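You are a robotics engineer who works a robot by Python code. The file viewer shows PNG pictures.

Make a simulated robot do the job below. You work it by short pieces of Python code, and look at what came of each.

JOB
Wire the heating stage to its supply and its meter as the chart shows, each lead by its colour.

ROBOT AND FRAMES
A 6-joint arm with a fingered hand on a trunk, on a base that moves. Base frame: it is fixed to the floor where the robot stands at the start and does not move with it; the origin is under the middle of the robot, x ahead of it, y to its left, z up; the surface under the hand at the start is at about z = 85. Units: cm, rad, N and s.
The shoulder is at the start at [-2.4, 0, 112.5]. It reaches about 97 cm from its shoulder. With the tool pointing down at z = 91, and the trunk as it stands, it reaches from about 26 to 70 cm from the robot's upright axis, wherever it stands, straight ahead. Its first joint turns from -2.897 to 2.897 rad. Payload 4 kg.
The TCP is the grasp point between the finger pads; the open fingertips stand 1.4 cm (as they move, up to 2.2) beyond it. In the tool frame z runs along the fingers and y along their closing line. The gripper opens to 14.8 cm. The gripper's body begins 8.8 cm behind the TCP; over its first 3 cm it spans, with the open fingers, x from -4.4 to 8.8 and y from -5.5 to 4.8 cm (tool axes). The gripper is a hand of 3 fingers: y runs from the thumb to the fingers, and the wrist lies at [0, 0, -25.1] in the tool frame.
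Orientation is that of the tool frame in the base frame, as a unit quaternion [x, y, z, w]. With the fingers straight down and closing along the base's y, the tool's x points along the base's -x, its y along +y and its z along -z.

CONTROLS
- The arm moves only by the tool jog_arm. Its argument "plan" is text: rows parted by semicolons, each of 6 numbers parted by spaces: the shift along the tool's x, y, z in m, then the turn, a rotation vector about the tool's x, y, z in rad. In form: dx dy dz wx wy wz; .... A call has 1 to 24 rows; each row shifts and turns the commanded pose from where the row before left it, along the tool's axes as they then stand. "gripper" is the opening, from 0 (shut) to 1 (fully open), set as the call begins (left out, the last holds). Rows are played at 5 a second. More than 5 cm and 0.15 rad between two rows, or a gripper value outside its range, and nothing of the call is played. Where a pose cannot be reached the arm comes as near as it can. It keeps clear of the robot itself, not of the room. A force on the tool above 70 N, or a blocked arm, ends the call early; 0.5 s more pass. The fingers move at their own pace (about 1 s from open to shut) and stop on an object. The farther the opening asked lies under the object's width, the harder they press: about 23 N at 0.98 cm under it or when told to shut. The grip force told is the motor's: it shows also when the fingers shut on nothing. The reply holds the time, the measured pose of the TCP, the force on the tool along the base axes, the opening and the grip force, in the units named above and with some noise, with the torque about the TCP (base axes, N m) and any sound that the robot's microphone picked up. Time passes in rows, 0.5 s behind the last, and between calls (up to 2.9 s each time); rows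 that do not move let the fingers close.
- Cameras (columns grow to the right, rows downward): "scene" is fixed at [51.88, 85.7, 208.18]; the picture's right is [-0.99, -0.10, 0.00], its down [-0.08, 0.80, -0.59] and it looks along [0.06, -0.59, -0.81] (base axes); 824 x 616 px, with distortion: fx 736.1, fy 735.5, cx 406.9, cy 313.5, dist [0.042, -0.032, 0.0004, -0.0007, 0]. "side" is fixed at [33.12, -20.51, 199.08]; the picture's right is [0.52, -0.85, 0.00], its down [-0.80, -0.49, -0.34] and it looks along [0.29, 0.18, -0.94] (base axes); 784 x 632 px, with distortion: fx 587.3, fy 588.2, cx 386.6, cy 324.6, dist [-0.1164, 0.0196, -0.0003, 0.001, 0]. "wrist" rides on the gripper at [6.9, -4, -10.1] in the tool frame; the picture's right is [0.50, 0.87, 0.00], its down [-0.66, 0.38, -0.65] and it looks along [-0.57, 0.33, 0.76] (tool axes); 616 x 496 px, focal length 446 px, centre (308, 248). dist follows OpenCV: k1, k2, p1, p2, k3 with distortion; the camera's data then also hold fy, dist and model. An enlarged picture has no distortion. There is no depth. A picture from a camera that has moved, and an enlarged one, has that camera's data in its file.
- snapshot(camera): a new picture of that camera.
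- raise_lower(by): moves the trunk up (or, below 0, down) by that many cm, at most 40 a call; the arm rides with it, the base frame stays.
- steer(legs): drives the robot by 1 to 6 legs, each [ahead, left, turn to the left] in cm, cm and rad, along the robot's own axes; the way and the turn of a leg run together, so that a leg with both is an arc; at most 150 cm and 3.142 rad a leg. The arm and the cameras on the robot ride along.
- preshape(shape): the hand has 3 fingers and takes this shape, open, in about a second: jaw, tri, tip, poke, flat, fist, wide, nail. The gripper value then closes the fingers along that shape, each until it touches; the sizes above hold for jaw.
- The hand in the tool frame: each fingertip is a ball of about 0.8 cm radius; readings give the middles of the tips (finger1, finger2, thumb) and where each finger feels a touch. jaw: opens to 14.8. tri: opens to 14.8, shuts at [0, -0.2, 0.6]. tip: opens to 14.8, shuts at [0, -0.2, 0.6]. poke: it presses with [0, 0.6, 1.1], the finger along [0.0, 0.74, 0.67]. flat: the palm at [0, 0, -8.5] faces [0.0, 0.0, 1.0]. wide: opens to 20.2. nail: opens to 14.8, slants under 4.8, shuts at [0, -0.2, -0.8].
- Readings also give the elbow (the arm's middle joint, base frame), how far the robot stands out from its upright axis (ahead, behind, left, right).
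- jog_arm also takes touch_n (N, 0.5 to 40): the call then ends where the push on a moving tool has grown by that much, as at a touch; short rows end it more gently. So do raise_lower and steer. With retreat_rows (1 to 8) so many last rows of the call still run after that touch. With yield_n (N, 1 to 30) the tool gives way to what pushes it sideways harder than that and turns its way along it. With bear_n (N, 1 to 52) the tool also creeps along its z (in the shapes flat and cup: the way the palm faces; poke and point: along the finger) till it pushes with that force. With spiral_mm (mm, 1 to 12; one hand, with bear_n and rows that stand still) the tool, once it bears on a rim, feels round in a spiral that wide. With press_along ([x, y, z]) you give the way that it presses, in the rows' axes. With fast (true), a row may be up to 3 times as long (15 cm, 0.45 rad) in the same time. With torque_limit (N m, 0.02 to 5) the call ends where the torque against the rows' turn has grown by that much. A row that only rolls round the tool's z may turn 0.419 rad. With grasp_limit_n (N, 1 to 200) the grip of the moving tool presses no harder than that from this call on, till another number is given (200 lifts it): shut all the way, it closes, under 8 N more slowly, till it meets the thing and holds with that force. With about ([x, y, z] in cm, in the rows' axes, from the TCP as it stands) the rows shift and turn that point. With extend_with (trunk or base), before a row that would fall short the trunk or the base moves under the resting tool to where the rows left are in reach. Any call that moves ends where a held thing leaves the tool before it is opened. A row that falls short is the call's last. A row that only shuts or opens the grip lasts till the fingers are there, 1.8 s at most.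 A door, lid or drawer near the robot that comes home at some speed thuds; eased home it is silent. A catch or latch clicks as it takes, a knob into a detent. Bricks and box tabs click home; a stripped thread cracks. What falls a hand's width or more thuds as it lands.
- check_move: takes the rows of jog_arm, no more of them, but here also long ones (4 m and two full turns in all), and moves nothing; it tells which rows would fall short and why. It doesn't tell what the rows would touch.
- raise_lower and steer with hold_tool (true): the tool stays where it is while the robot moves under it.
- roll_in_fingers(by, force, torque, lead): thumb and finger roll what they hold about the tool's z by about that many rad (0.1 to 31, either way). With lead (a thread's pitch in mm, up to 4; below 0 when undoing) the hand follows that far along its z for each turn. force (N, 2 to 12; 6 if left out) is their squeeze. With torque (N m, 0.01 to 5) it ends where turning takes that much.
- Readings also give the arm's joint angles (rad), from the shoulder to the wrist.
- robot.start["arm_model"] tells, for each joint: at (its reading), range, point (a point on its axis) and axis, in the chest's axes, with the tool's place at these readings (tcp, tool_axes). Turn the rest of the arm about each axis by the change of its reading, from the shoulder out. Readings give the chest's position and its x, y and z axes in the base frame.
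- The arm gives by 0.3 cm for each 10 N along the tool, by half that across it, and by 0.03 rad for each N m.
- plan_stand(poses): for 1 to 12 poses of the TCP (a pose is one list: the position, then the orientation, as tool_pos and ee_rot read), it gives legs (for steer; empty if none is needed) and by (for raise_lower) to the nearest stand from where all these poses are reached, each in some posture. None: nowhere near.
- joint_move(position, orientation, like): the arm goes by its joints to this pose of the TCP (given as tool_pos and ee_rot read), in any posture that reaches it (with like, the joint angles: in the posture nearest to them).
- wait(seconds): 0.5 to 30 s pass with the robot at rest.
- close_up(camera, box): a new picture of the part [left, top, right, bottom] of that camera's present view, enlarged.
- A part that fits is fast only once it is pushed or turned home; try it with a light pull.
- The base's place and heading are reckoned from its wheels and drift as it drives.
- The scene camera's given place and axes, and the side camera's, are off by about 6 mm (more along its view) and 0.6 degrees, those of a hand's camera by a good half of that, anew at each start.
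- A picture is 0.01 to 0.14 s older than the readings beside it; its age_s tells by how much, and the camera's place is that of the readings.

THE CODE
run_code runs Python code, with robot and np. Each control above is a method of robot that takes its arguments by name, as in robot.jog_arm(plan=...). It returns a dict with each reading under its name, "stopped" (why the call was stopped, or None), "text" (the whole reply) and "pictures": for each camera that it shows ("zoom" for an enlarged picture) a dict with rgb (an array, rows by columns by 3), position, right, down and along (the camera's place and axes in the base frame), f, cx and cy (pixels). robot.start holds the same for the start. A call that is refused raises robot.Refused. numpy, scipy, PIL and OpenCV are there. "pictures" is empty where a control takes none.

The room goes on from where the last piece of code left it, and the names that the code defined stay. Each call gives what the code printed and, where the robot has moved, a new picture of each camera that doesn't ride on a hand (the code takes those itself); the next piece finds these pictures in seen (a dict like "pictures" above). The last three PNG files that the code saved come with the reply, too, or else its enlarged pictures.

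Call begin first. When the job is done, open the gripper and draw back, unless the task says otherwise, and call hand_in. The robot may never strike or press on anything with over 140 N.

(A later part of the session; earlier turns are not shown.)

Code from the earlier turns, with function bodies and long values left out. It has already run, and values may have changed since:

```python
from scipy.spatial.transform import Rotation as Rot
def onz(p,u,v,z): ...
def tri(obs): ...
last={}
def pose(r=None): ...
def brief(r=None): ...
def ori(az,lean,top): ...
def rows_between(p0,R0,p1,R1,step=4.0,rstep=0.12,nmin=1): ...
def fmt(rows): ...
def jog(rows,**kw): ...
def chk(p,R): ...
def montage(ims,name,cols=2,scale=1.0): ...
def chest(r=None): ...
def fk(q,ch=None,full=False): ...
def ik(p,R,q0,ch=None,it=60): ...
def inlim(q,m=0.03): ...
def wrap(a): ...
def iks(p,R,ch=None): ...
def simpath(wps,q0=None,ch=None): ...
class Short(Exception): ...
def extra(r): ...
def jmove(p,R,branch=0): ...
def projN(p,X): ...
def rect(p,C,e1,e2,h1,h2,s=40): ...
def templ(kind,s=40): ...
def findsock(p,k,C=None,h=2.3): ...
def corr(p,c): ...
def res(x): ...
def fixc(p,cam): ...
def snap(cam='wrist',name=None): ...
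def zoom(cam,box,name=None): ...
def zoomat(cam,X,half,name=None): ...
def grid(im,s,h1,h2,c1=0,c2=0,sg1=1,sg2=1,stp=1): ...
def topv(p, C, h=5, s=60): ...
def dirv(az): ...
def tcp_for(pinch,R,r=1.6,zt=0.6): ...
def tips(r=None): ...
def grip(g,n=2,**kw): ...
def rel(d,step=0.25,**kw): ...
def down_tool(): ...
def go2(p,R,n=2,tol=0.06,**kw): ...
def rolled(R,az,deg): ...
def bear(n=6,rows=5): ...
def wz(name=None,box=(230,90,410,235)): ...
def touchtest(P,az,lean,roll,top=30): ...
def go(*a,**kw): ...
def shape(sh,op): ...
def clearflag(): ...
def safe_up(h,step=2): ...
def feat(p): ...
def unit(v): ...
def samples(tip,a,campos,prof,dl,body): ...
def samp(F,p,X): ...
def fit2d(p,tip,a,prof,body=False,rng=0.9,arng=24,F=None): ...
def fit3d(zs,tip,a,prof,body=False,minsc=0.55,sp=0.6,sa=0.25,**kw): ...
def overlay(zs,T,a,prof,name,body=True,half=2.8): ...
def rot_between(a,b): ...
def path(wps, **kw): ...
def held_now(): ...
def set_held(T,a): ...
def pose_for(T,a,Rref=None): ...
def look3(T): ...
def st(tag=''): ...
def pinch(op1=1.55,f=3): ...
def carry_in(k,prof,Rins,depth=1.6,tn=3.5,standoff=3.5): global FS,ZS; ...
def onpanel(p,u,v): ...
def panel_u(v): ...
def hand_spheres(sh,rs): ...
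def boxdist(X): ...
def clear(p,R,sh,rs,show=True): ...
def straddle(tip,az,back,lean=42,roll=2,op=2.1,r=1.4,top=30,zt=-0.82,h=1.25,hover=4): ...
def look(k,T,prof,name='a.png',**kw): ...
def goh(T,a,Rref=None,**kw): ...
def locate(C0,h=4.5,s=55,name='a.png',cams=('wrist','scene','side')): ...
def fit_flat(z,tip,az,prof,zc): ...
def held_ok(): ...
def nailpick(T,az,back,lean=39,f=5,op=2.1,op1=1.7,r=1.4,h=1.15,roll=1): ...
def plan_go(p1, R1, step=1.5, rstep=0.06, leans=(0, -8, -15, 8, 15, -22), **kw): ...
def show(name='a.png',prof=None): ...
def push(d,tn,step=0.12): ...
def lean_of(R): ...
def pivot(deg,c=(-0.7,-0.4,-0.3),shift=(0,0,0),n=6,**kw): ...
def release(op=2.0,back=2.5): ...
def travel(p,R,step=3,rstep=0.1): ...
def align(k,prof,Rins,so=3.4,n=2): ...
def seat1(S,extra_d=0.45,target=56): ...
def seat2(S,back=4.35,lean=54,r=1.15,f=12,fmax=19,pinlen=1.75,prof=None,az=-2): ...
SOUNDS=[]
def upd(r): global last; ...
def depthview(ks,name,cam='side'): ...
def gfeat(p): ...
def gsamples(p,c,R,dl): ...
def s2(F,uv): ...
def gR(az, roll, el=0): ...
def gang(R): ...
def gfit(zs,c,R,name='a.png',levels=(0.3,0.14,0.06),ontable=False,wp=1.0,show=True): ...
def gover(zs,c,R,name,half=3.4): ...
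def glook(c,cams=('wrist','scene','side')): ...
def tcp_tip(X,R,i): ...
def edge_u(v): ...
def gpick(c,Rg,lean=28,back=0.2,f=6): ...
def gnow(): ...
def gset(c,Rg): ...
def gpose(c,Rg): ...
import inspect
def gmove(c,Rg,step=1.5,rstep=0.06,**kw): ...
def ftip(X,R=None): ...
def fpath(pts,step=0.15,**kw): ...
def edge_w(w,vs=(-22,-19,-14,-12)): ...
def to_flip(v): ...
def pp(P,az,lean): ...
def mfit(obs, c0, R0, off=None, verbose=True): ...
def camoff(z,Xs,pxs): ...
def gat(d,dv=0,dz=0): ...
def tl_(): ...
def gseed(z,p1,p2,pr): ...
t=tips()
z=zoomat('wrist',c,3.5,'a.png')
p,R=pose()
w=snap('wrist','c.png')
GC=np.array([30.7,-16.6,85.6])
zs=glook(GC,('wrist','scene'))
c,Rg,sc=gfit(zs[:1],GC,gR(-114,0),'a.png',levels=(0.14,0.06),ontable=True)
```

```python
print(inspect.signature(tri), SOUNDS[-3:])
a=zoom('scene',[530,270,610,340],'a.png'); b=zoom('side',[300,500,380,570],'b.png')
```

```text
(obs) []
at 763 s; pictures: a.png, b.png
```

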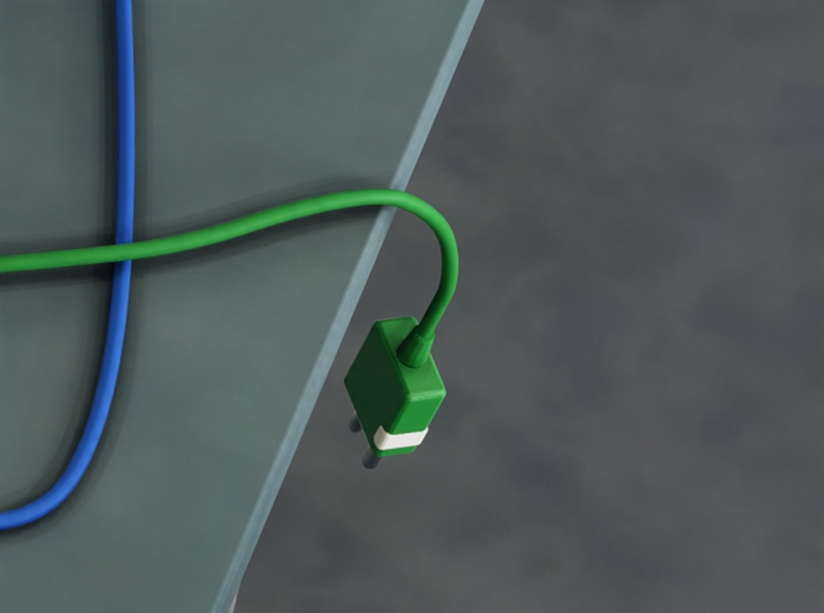

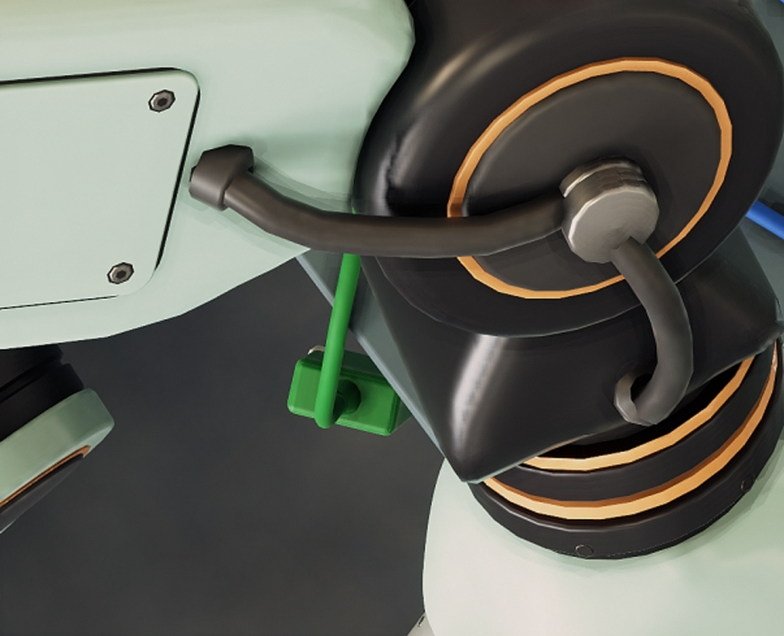

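```python
p,R=pose(); go(np.array([30,-20,99.]),ori(-75,15,30),1.5,0.08)
upd(robot.wait(seconds=4))
a=zoom('scene',[530,270,610,340],'a.png'); b=zoom('side',[300,500,380,570],'b.png'); w=snap('wrist','c.png')
```

```text
go err 0.18 cm 0.014 rad p [ 29.87 -19.87  98.99] q [ 0.99 -0.05  0.    1.6   0.12  1.2   1.39] F [ 0.1 -0.6 -0.1] []
at 769 s; pictures: scene, side, a.png, b.png, c.png
```

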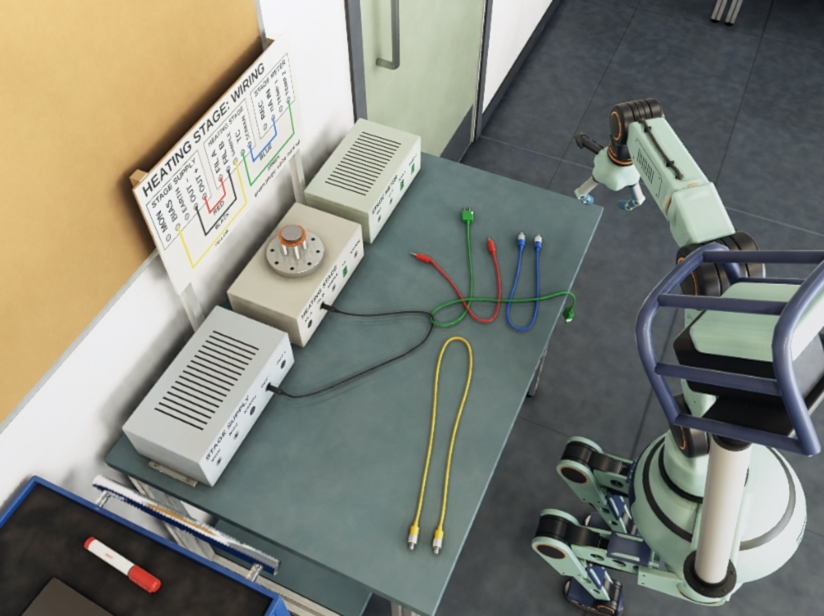

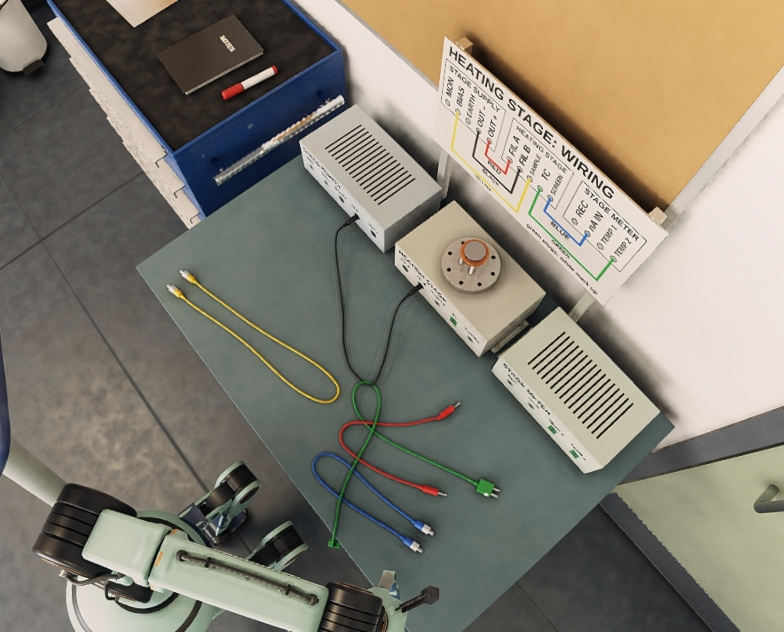

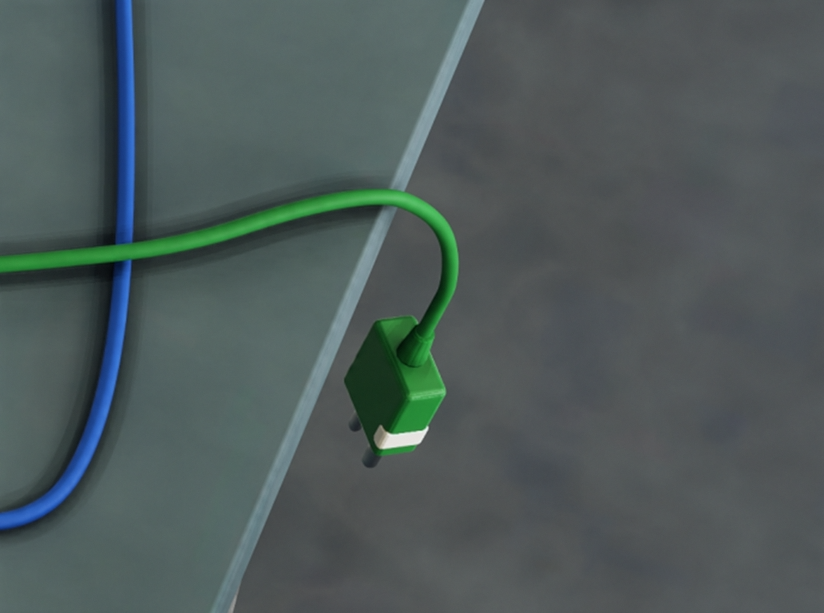

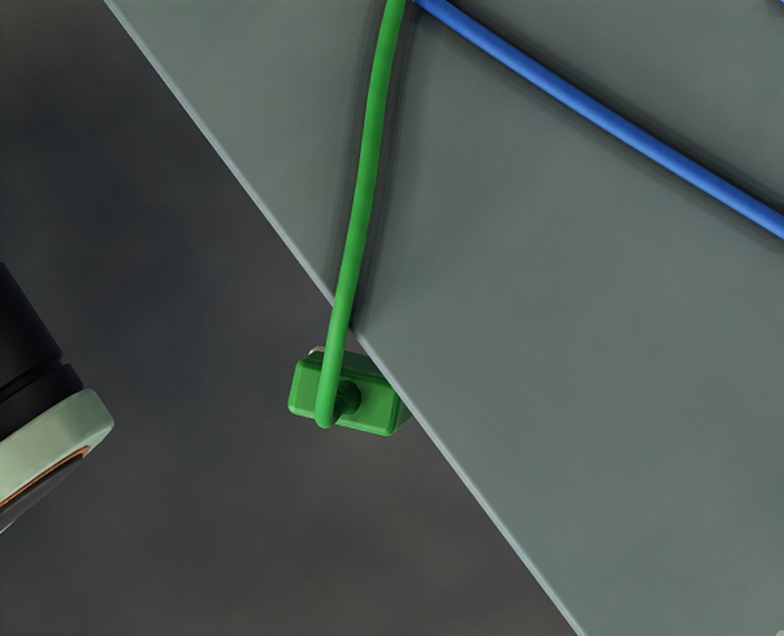

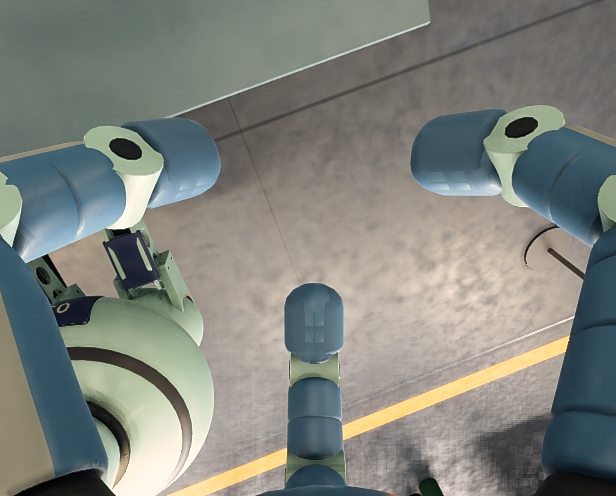

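```python
obs=[(a,(-1.32,1.17,0.57),(408,400),1),(b,(-1.32,1.17,0.57),(297,360),1),(a,(-1.32,1.17,-0.57),(445,393),1),(b,(-1.32,1.17,-0.57),(289,410),1),
(a,(-1.32,-1.17,-0.57),(415,318),1),(b,(-1.32,-1.17,-0.57),(390,434),1),(a,(-1.32,-1.17,0.57),(376,322),1),(b,(-1.32,-1.17,0.57),(396,385),1),(a,(2.8,0.55,0),(368,466),1),(a,(2.8,-0.55,0),(353,429),1)]
x=np.array([0,0,-1.]); y=unit(np.array([-0.7,0.7,0])); R0=np.stack([x,y,np.cross(x,y)],1)
c,Rg=mfit(obs,np.array([29,-2,78.]),R0); print(Rg)
print(onz(a,385,197,85.2),onz(b,343,315,85.2), onz(a,270,215,85.8),onz(b,365,190,85.8), onz(a,125,251,85.6))
print(tri([(a,447,240),(b,324,418)]) if 1 else '')
```

```text
c [29.22 -3.77 76.95] az,roll,el [   7.3 -149.6  -83.4] res [-0.17 -0.04 -0.05  0.06 -0.04 -0.01 -0.14  0.13 -0.11 -0.04 -0.14  0.13 -0.18  0.01 -0.01  0.03 -0.01 -0.03 -0.01  0.02]
[[ 0.11 -0.61  0.79]
 [ 0.01  0.79  0.61]
 [-0.99 -0.06  0.1 ]]
[30.56 -2.83 85.2 ] [30.71 -2.81 85.2 ] [32.88 -0.7  85.8 ] [32.65 -1.19 85.8 ] [35.75  1.6  85.6 ]
(array([28.95, -4.05, 82.87]), [0.01, 0.01])
at 769 s; pictures: none, as the robot has not moved
```

```python
GC,GRg=c,Rg
def gripR(Rg,lean,roll0=0): return Rg@gR(0,roll0).T@ori(0,lean,30)
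RG=gripR(GRg,30); print(RG[:,2])
Pn=GC-GRg[:,0]*0.2
pg=tcp_for(Pn+GRg[:,2]*(-0.45),RG,2.1,-0.82)
print(pg,iks(pg,RG))
Rmid=ori(-120,-25,30)
wps=[(np.array([24,-14,94.]),ori(-110,-10,30)),(np.array([23,-10,86.]),ori(-135,-45,30)),(pg-GRg[:,2]*5,RG),(pg,RG)]
ok,qs=simpath(wps); print(ok,np.round(qs[::5],2),np.round(qs[-1],2))
```

```text
[ 0.74  0.54 -0.41]
[29.14 -3.91 75.81] [(array([ 1.23,  0.44,  0.  ,  2.31, -1.88, -1.46, -1.92]), True), (array([1.23, 0.44, 0.  , 2.31, 1.26, 1.46, 1.22]), True)]
True [[ 0.99 -0.05  0.    1.6   0.12  1.2   1.39]
 [ 1.01 -0.04  0.    1.61  0.16  1.27  1.48]
 [ 1.04 -0.03  0.    1.63  0.2   1.33  1.56]
 [ 1.08 -0.02  0.    1.65  0.25  1.38  1.63]
 [ 1.12 -0.01  0.    1.69  0.3   1.43  1.7 ]
 [ 1.16 -0.    0.    1.73  0.37  1.47  1.75]
 [ 1.22  0.02  0.    1.79  0.48  1.48  1.74]
 [ 1.27  0.05  0.    1.85  0.58  1.5   1.72]
 [ 1.32  0.09  0.    1.92  0.68  1.51  1.7 ]
 [ 1.36  0.14  0.    1.99  0.78  1.52  1.67]
 [ 1.38  0.2   0.    2.09  0.89  1.51  1.58]
 [ 1.37  0.33  0.    2.19  1.03  1.49  1.4 ]
 [ 1.35  0.5   0.    2.25  1.16  1.5   1.2 ]
 [ 1.23  0.44  0.    2.31  1.26  1.46  1.22]] [1.23 0.44 0.   2.31 1.26 1.46 1.22]
at 769 s; pictures: none, as the robot has not moved
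```

```python
for p,R in wps[:3]: go(p,R,1.5,0.08)
w=snap('wrist','c.png'); zs=glook(GC); c,Rg,sc=gfit(zs,GC,GRg,'a.png',levels=(0.14,0.06)); print(Rg)
```

```text
go err 0.20 cm 0.013 rad p [ 23.97 -14.15  94.13] q [1.15 0.01 0.   1.7  0.34 1.48 1.76] F [ 0.16 -1.11  0.6 ] []
go err 0.17 cm 0.008 rad p [22.93 -9.86 86.07] q [1.38 0.17 0.   2.04 0.83 1.53 1.64] F [0.79 0.16 0.  ] []
go err 0.35 cm 0.007 rad p [25.19 -7.15 75.02] q [1.35 0.51 0.   2.24 1.15 1.5  1.21] F [-0.69 -0.76 -0.7 ] []
gfit c [29.13 -3.91 76.84] az 10.1 roll -153.9 el -81.3 scores [ 0.44  0.77  0.63 -0.01  0.15 -0.  ]
[[ 0.15 -0.59  0.8 ]
 [ 0.03  0.81  0.59]
 [-0.99 -0.07  0.14]]
at 776 s; pictures: scene, side, c.png, a.png
```

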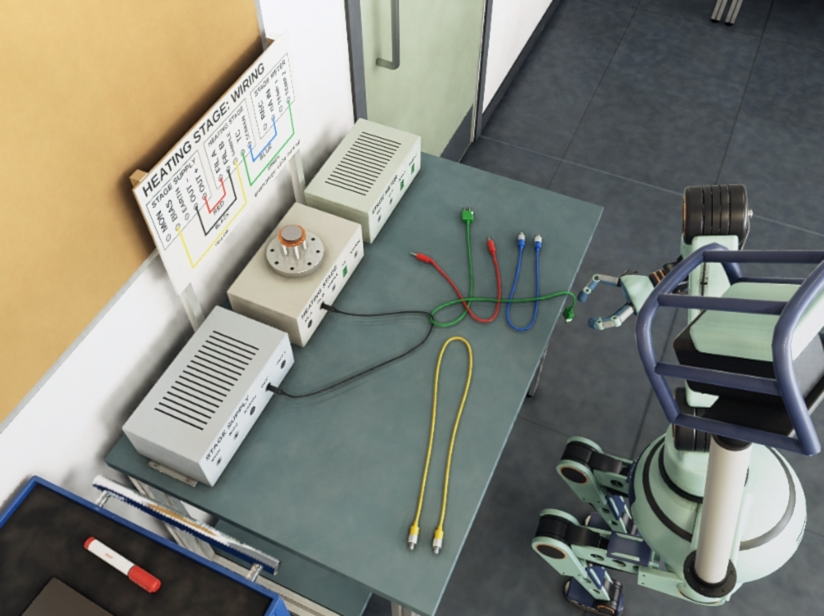

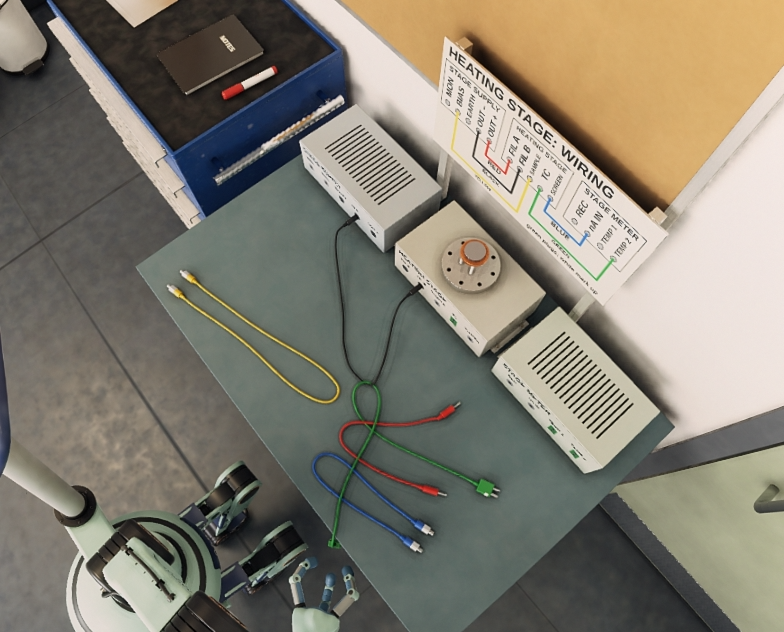

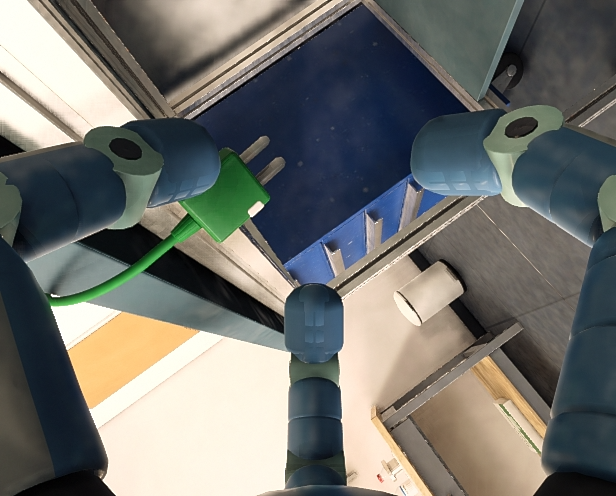

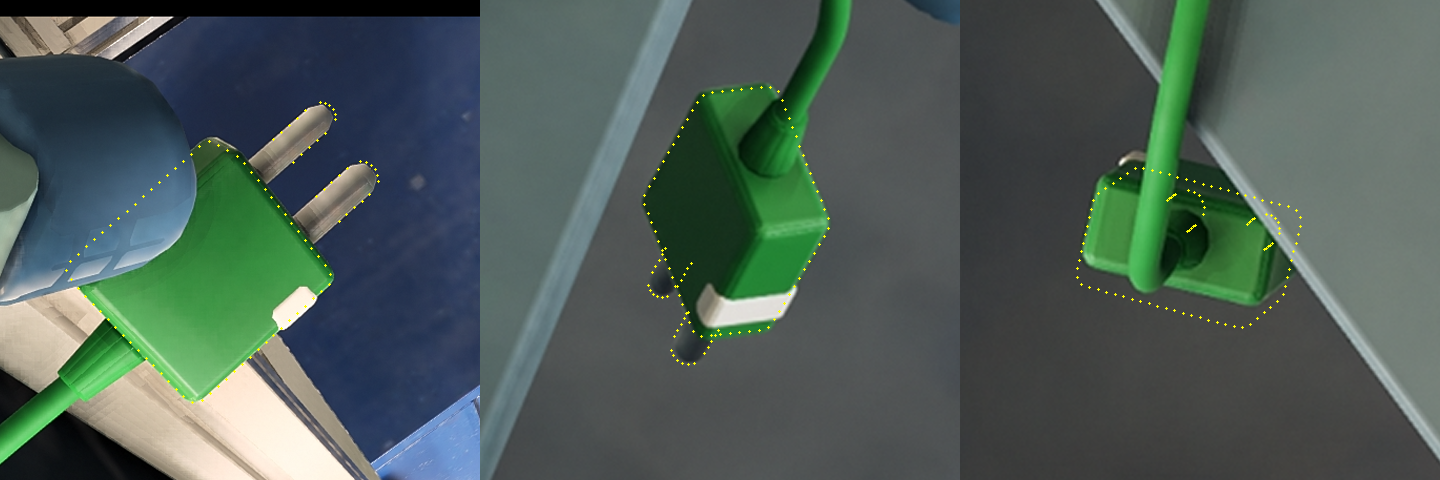

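```python
GC=np.array([29.18,-3.83,76.86]); GRg=Rg; RG=gripR(GRg,30)
pg=tcp_for(GC-GRg[:,0]*0.2-GRg[:,2]*0.35,RG,2.1,-0.82)
grip(3.7/14.8,2)
go(pg-GRg[:,2]*2.2,RG,0.6,0.05,touch_n=3)
go(pg,RG,0.25,0.05,touch_n=2.5)
print([np.round(GRg.T@(x-GC),2) for x in tips()])
zs=glook(GC); montage(zs,'b.png',cols=3,scale=0.8)
```

```text
grip 3.74 0.0 [[2.35, 1.25, -0.9], [-2.27, 1.37, -0.74], [0.07, -2.75, -0.85]] F [ 0.23  0.12 -0.07] []
go err 0.21 cm 0.007 rad p [27.57 -5.05 75.54] q [1.29 0.49 0.   2.3  1.25 1.5  1.18] F [-0.06 -0.13 -0.9 ] []
go err 0.10 cm 0.008 rad p [29.14 -3.93 75.78] q [1.24 0.47 0.   2.31 1.29 1.49 1.19] F [-0.92 -0.1   0.3 ] []
[array([ 2.92, -0.09, -2.34]), array([-0.43,  2.33, -0.26]), array([-0.5 , -2.41, -0.31])]
at 781 s; pictures: scene, side, b.png
```

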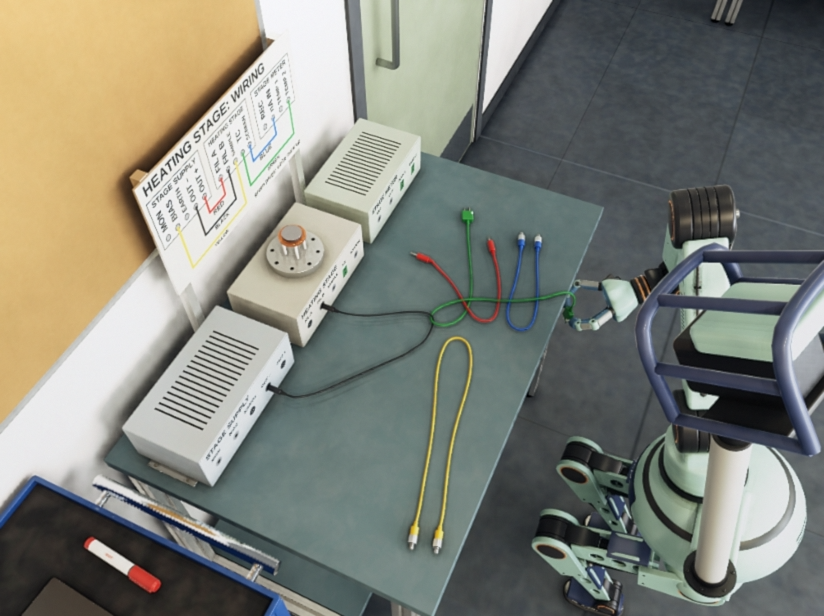

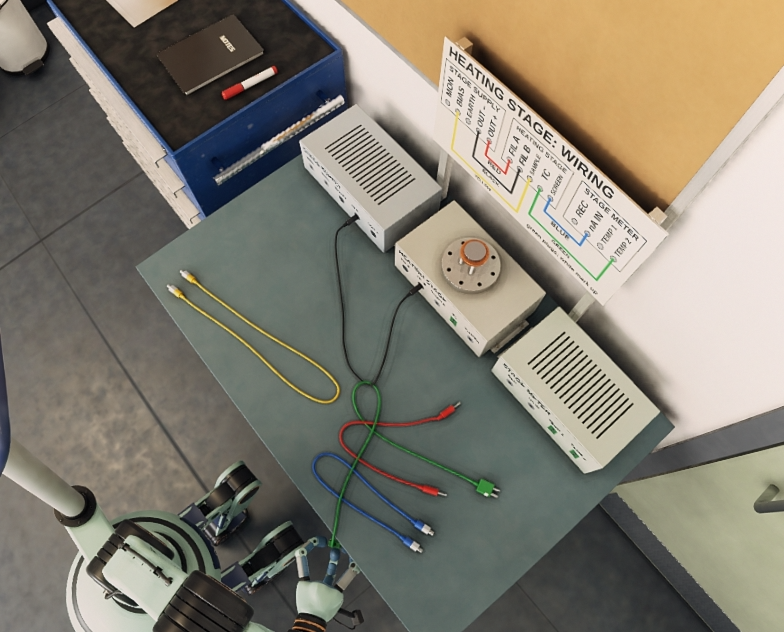

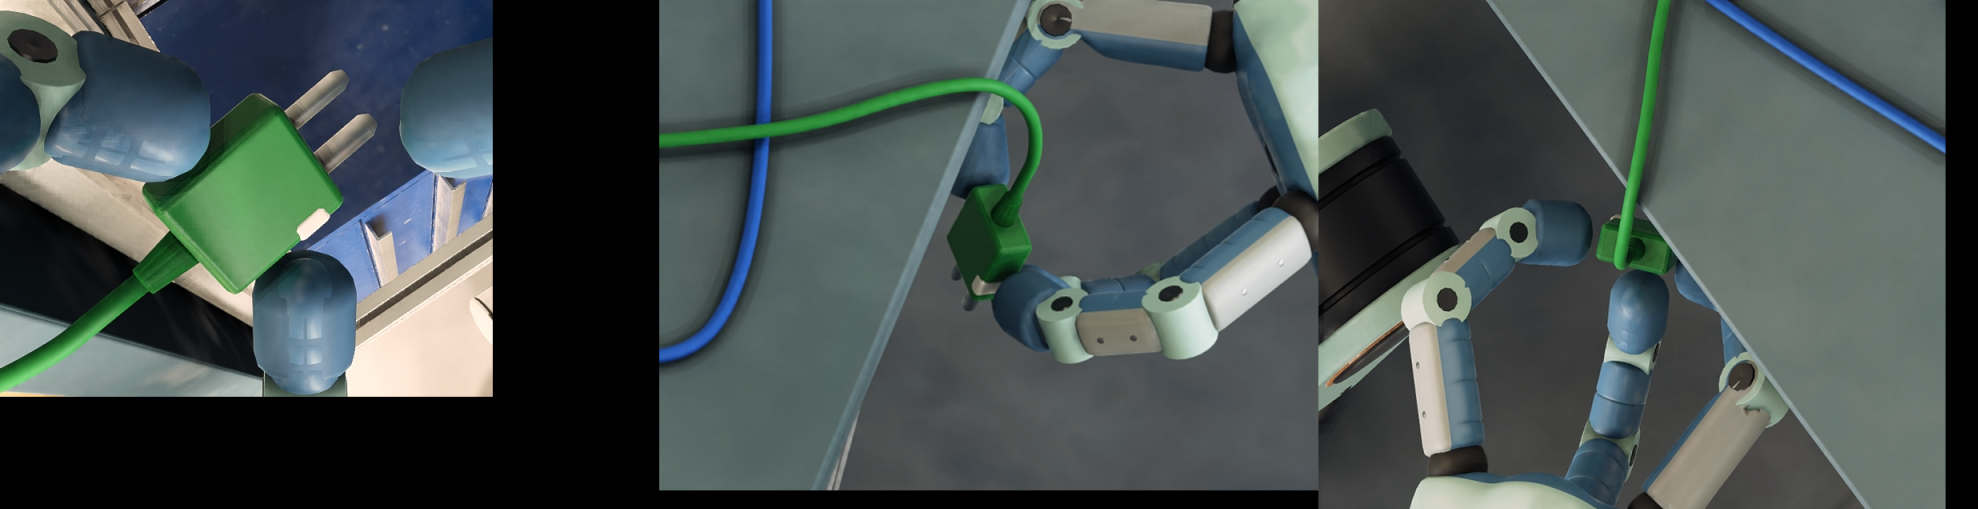

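```python
grip(2.9/14.8,2); grip(1.9/14.8,3); gset(GC,GRg)
print([np.round(GRg.T@(x-GC),2) for x in tips()])
zs=glook(GC); montage(zs,'b.png',cols=3,scale=0.8)
```

```text
grip 2.75 1.2 [[1.68, 0.94, -1.04], [-1.82, 1.12, -0.84], [-0.01, -2.25, -0.79]] F [-0.04  0.07 -0.07] ['touch: [-, [-1.54, 0.52, -0.56], [-0.36, -1.68, -0.75]]']
grip 2.57 5.5 [[1.32, 0.71, -1.18], [-1.58, 1.3, -0.8], [-0.01, -2.25, -0.79]] F [-0.02  0.41 -0.02] ['touch: [-, [-1.34, 0.51, -0.2], [-0.35, -1.59, -0.44]]']
[array([ 1.78, -0.05, -2.03]), array([ 0.03,  1.91, -0.61]), array([-0.32, -1.95, -0.38])]
at 784 s; pictures: scene, side, b.png
```

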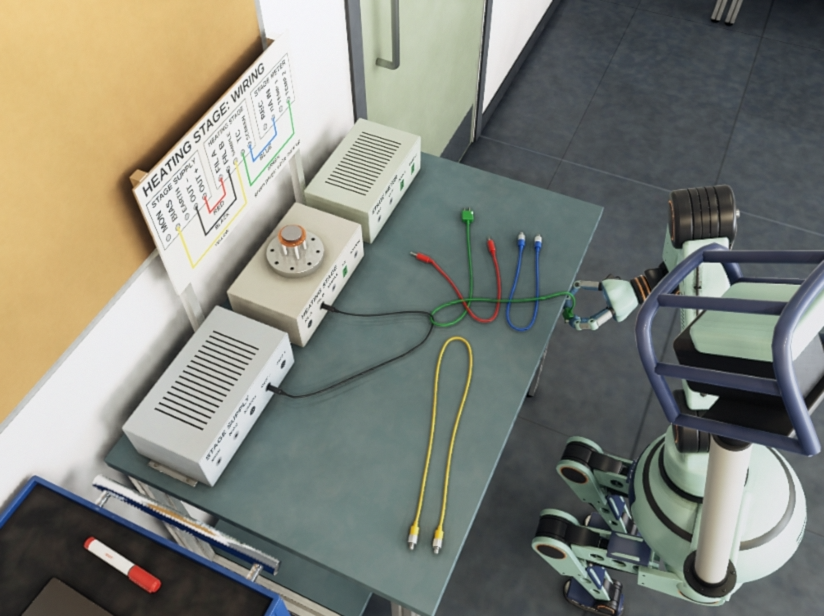

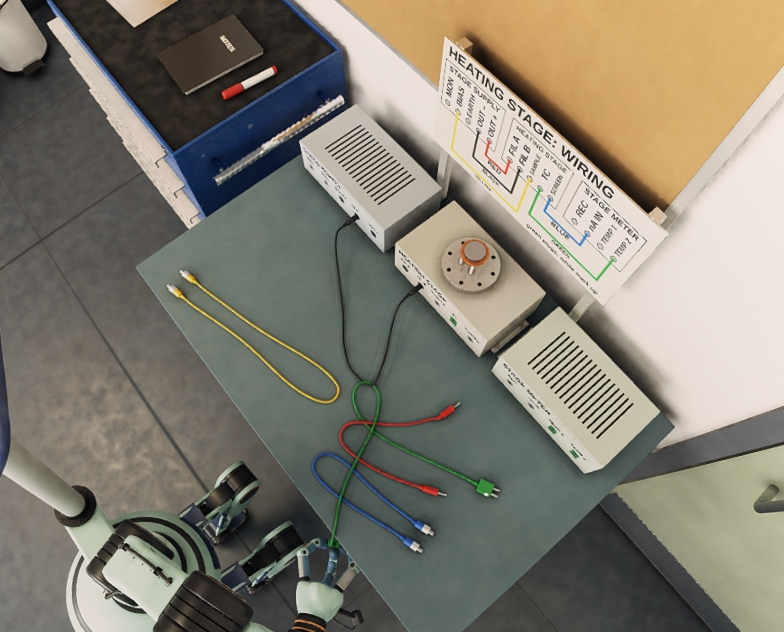

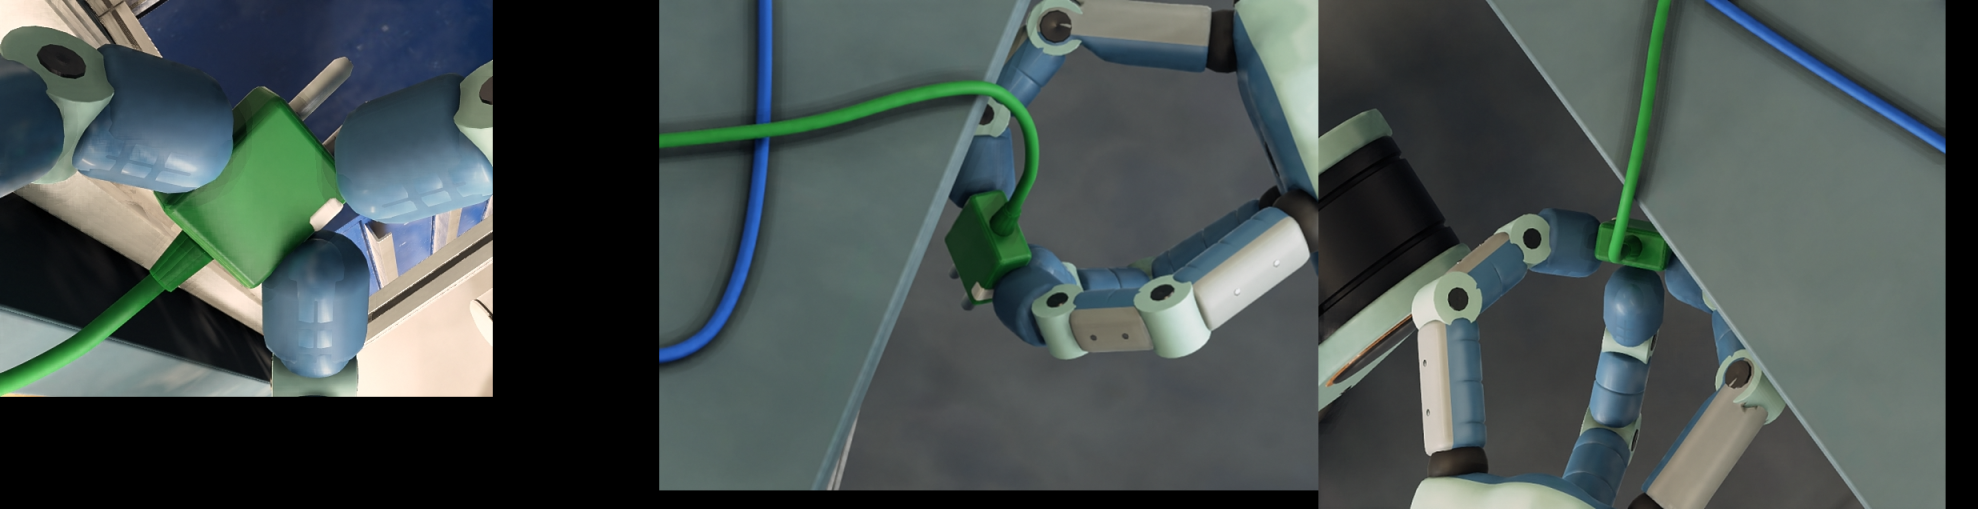

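```python
wps=[gpose(np.array([25.8,-6.3,78.5]),gR(-143,0,-70)),gpose(np.array([23.5,-9.5,85.]),gR(-138,0,-35)),gpose(np.array([26,-14,90.5]),gR(-122,0,-3)),gpose(np.array([31.4,-16.8,88.5]),gR(-117,0)),gpose(np.array([31.4,-16.4,85.6]),gR(-117,0))]
print(Rot.from_matrix(pose()[1].T@wps[0][1]).magnitude())
ok,qs=simpath(wps); print(ok,np.round(qs[-1],2),np.round(np.abs(np.diff(qs,axis=0)).max(0),2), qs[:,5].min(), qs[:,3].max())
assert ok and Rot.from_matrix(pose()[1].T@wps[0][1]).magnitude()<0.7
path([(p,R,1.0,0.08) for p,R in wps[:2]])
path([(p,R,1.2,0.08) for p,R in wps[2:4]])
print(last['fingertips'],last['opening'],last['finger_force'],tl_())
c,Rg=gnow(); w=snap('wrist','c.png')
```

```text
0.4896898740919625
True [ 0.63  0.05  0.    1.87 -0.44  1.    2.72] [0.02 0.02 0.   0.03 0.04 0.03 0.03] 1.0035340918960685 2.313390288204929
[[1.14, 0.76, -1.09], [-1.84, 0.86, -0.8], [-0.01, -2.25, -0.79]] 2.48 6.3 ['touch: [-, [-1.57, 0.4, -0.16], [-0.41, -1.78, -0.37]]']
at 791 s; pictures: scene, side, c.png
```

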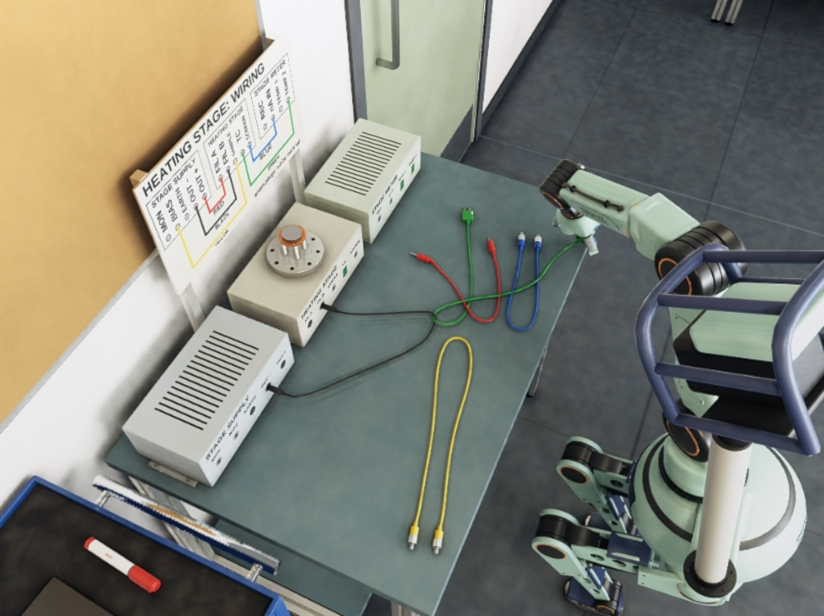

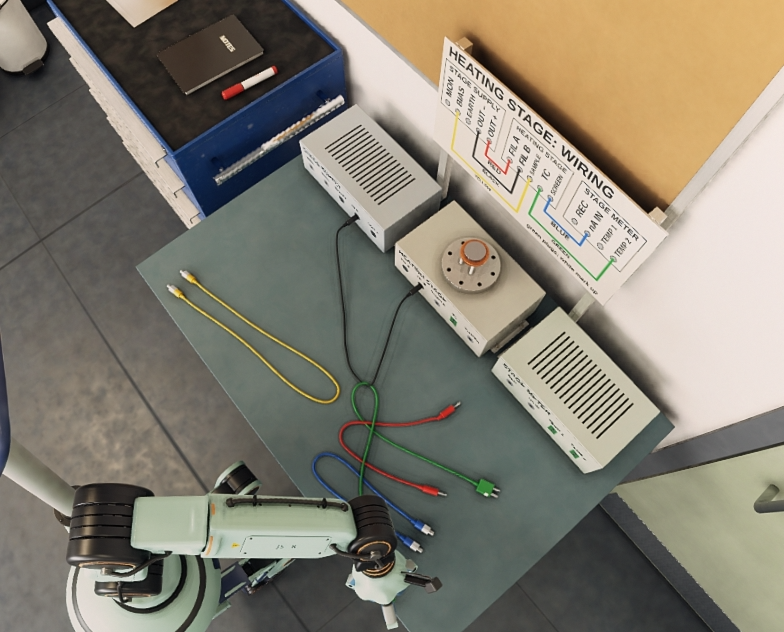

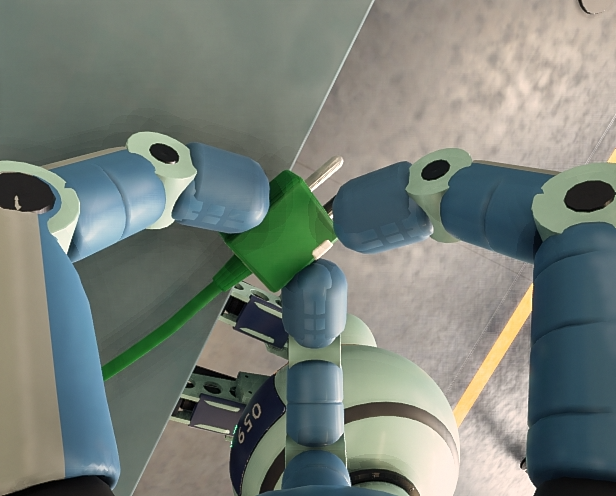

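```python
p,R=gpose(np.array([31.5,-16.4,86.5]),gR(-115,0)); go(p,R,0.6,0.04)
go(p+[0,0,-1.3],R,0.15,0.04,touch_n=2.5)
p,R=pose(); go(p+[0,0,0.12],R,0.1,0.04)
grip(3.3/14.8,4)
t=tips(); print(t,(t[1]+t[2])/2,tl_())
c,Rg=gnow(); w=snap('wrist','c.png'); print(edge_w(w,(-24,-21,-12,-10)))
z=zoomat('wrist',c,3.5,'a.png')
```

```text
go err 0.19 cm 0.001 rad p [ 30.87 -17.33  86.74] q [ 0.63  0.03  0.    1.86 -0.44  1.    2.68] F [ 0.29 -0.54 -0.9 ] ['touch: [-, [-1.61, 0.41, -0.09], [-0.41, -1.76, -0.26]]']
STOP stopped in row 8: the force on the tool changed by as much as was asked; the commanded pose now lies on the row's line, as far along as the tool got
go err 0.62 cm 0.002 rad p [ 31.1  -17.26  86.07] q [ 0.62  0.04  0.    1.87 -0.44  0.99  2.69] F [ 1.11 -0.47  1.3 ] ['touch: [-, [-1.47, 0.47, -0.3], [-0.44, -1.76, -0.27]]', "stopped in row 8: the force on the tool changed by as much as was asked; the commanded pose now lies on the row's line, as far along as the tool got"]
go err 0.11 cm 0.000 rad p [ 31.18 -17.22  86.13] q [ 0.62  0.04  0.    1.86 -0.44  0.99  2.69] F [-0.63 -1.27 -0.7 ] ['touch: [-, [-1.48, 0.49, -0.23], [-0.37, -1.76, -0.31]]']
grip 3.25 0.1 [[2.12, 1.23, -0.87], [-2.06, 1.33, -0.79], [-0.03, -2.51, -0.79]] F [-0.19 -0.02 -0.14] []
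[[ 30.46 -18.76  88.1 ]
 [ 29.79 -15.06  86.28]
 [ 33.77 -16.78  86.17]] [ 31.78 -15.92  86.22] []
[(-24, np.float64(30.24), 24.7), (-21, np.float64(30.26), 17.2), (-12, np.float64(30.34), 5.6), (-10, np.float64(30.38), 35.6)]
at 797 s; pictures: scene, side, c.png, a.png
```

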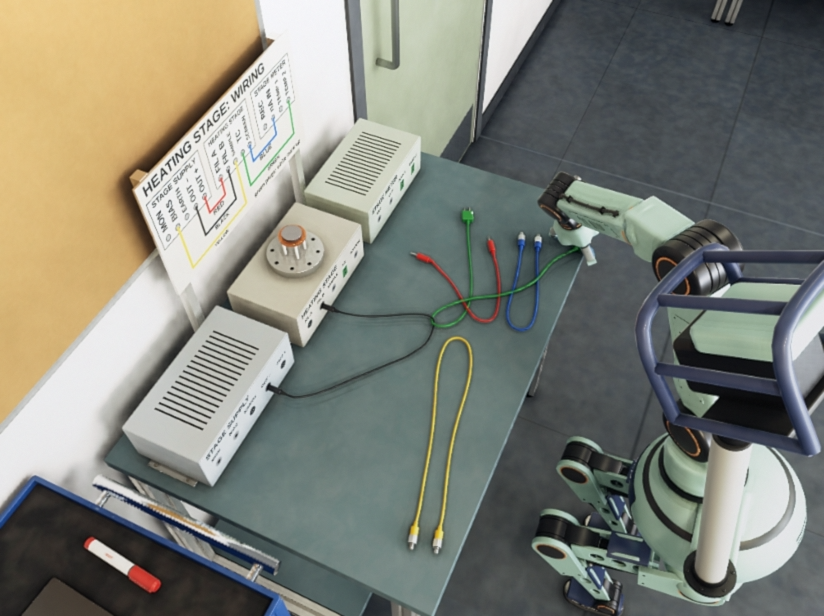

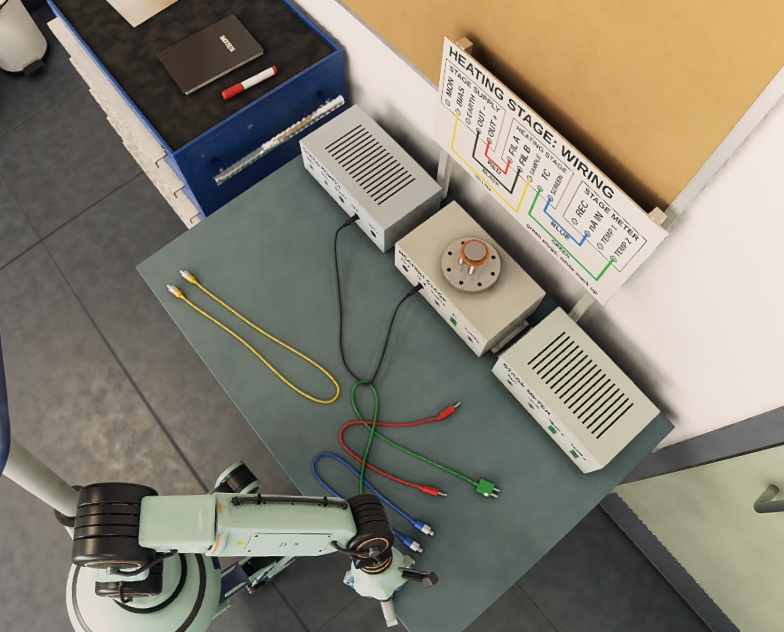

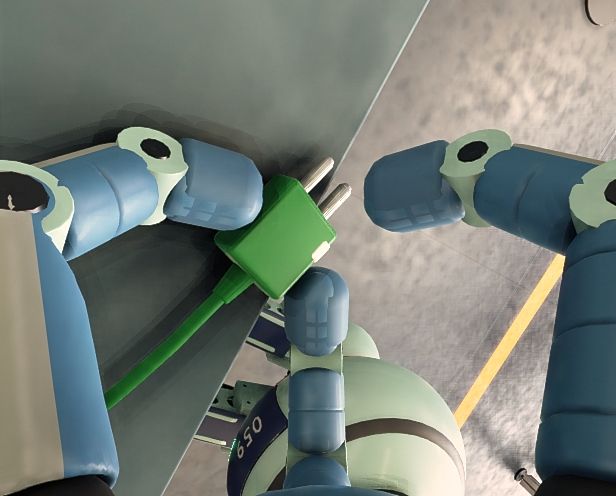

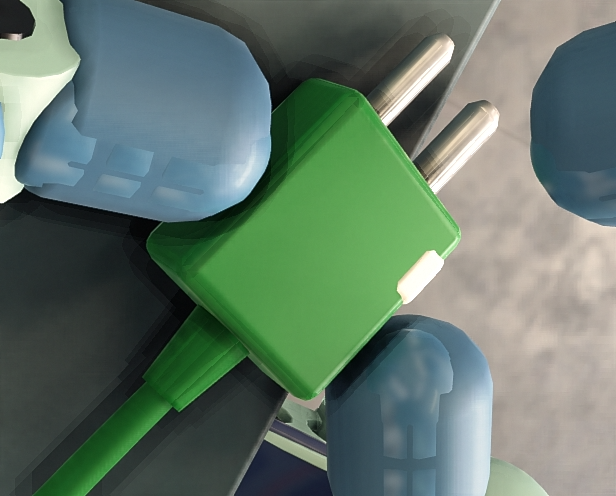

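```python
def gmeas(c,Rg,name='a.png'):
    w=snap('wrist'); e=edge_w(w,(-24,-22,-11,-10)); e=[x for x in e if x[2]>12]
    z=zoomat('wrist',c,3.5); c,Rg,sc=gfit([z],c,Rg,name,levels=(0.14,0.06),ontable=True)
    eu=np.mean([x[1]-0.0105*(x[0]-c[1]) for x in e]); print('edge',round(eu,2),'inside',round(c[0]-eu,2),e)
    return c,Rg,c[0]-eu
c,Rg=gseed(z,(447,40),(492,107),(160,396))
c,Rg,ins=gmeas(c,Rg)
p,R=pose(); go(p+[-0.7,0.15,0.05],R,0.1,0.04)
c,Rg,ins=gmeas(c+[-0.5,0.1,0],Rg,'b.png')
```

```text
seed [ 31.52 -16.2   85.6 ] -109.1121854037728 5.186715916169736
gfit c [ 31.7  -16.4   85.99] az -111.7 roll 15.0 el 3.7 scores [0.4  0.12]
edge 30.31 inside 1.38 [(-24, np.float64(30.24), 24.0), (-22, np.float64(30.26), 21.8), (-11, np.float64(30.36), 14.8), (-10, np.float64(30.38), 34.7)]
go err 0.18 cm 0.000 rad p [ 30.31 -17.1   86.18] q [ 0.63  0.03  0.    1.89 -0.44  0.99  2.68] F [ 0.13  0.57 -0.8 ] []
gfit c [ 31.3  -16.12  86.05] az -111.0 roll 16.2 el 9.0 scores [0.4 0.1]
edge 30.48 inside 0.82 [(-22, np.float64(30.42), 23.0), (-10, np.float64(30.54), 21.8)]
at 798 s; pictures: scene, side, a.png, b.png
```

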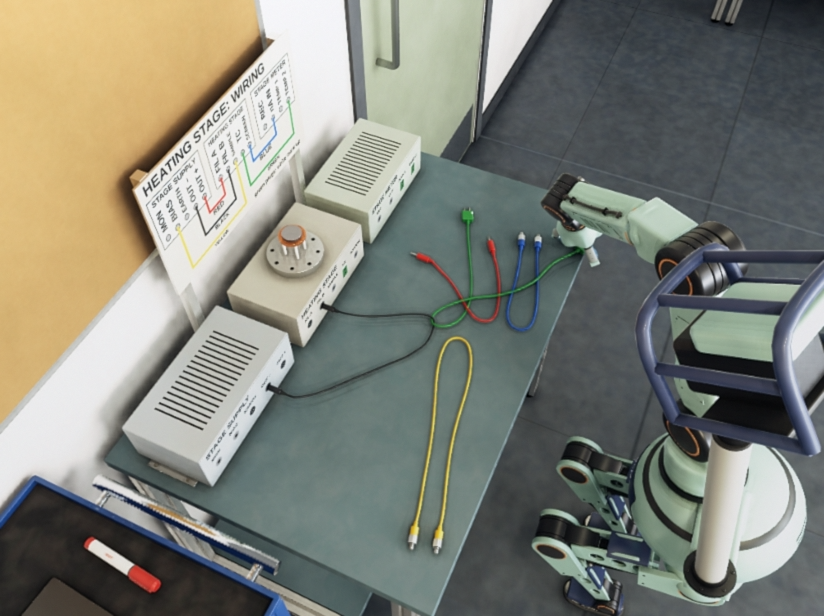

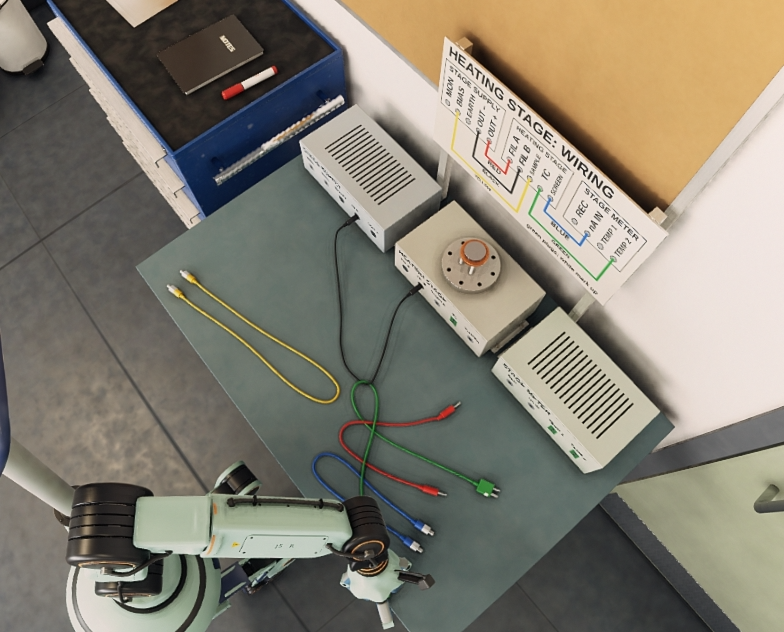

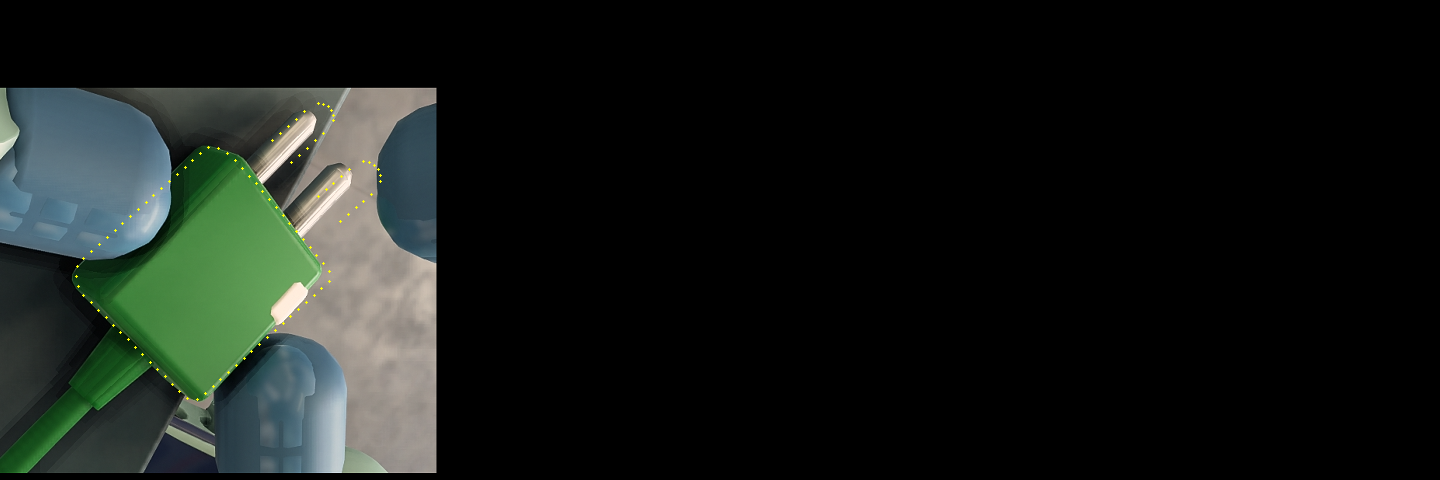

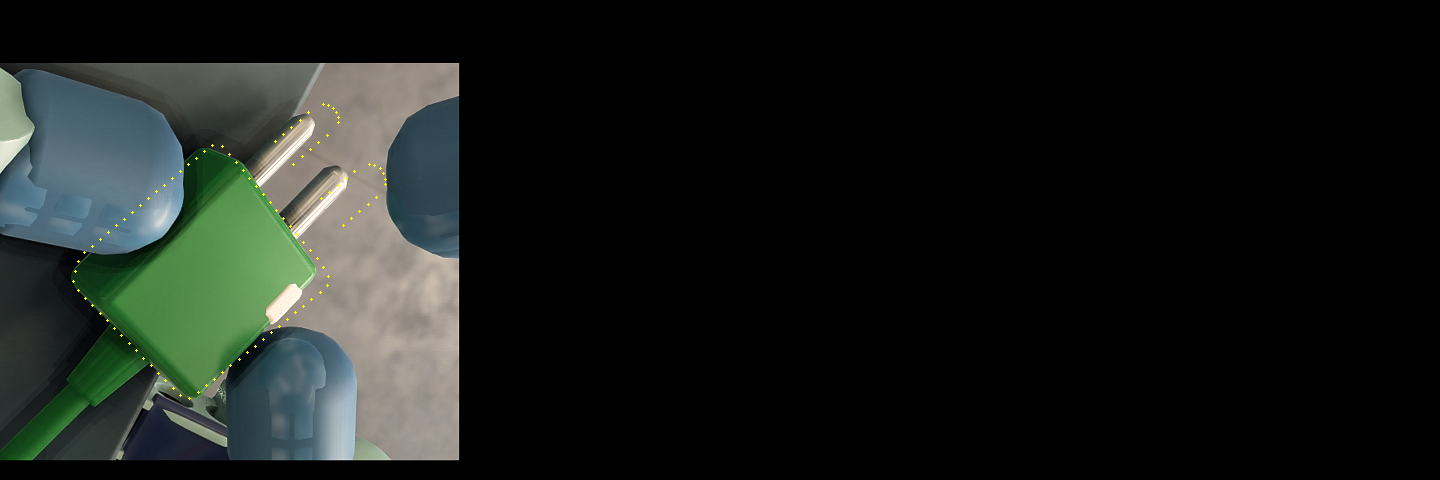

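```python
z=zoomat('wrist',np.array([31,-16.1,85.6]),3.5,'a.png')
```

```text
at 798 s; pictures: a.png
```

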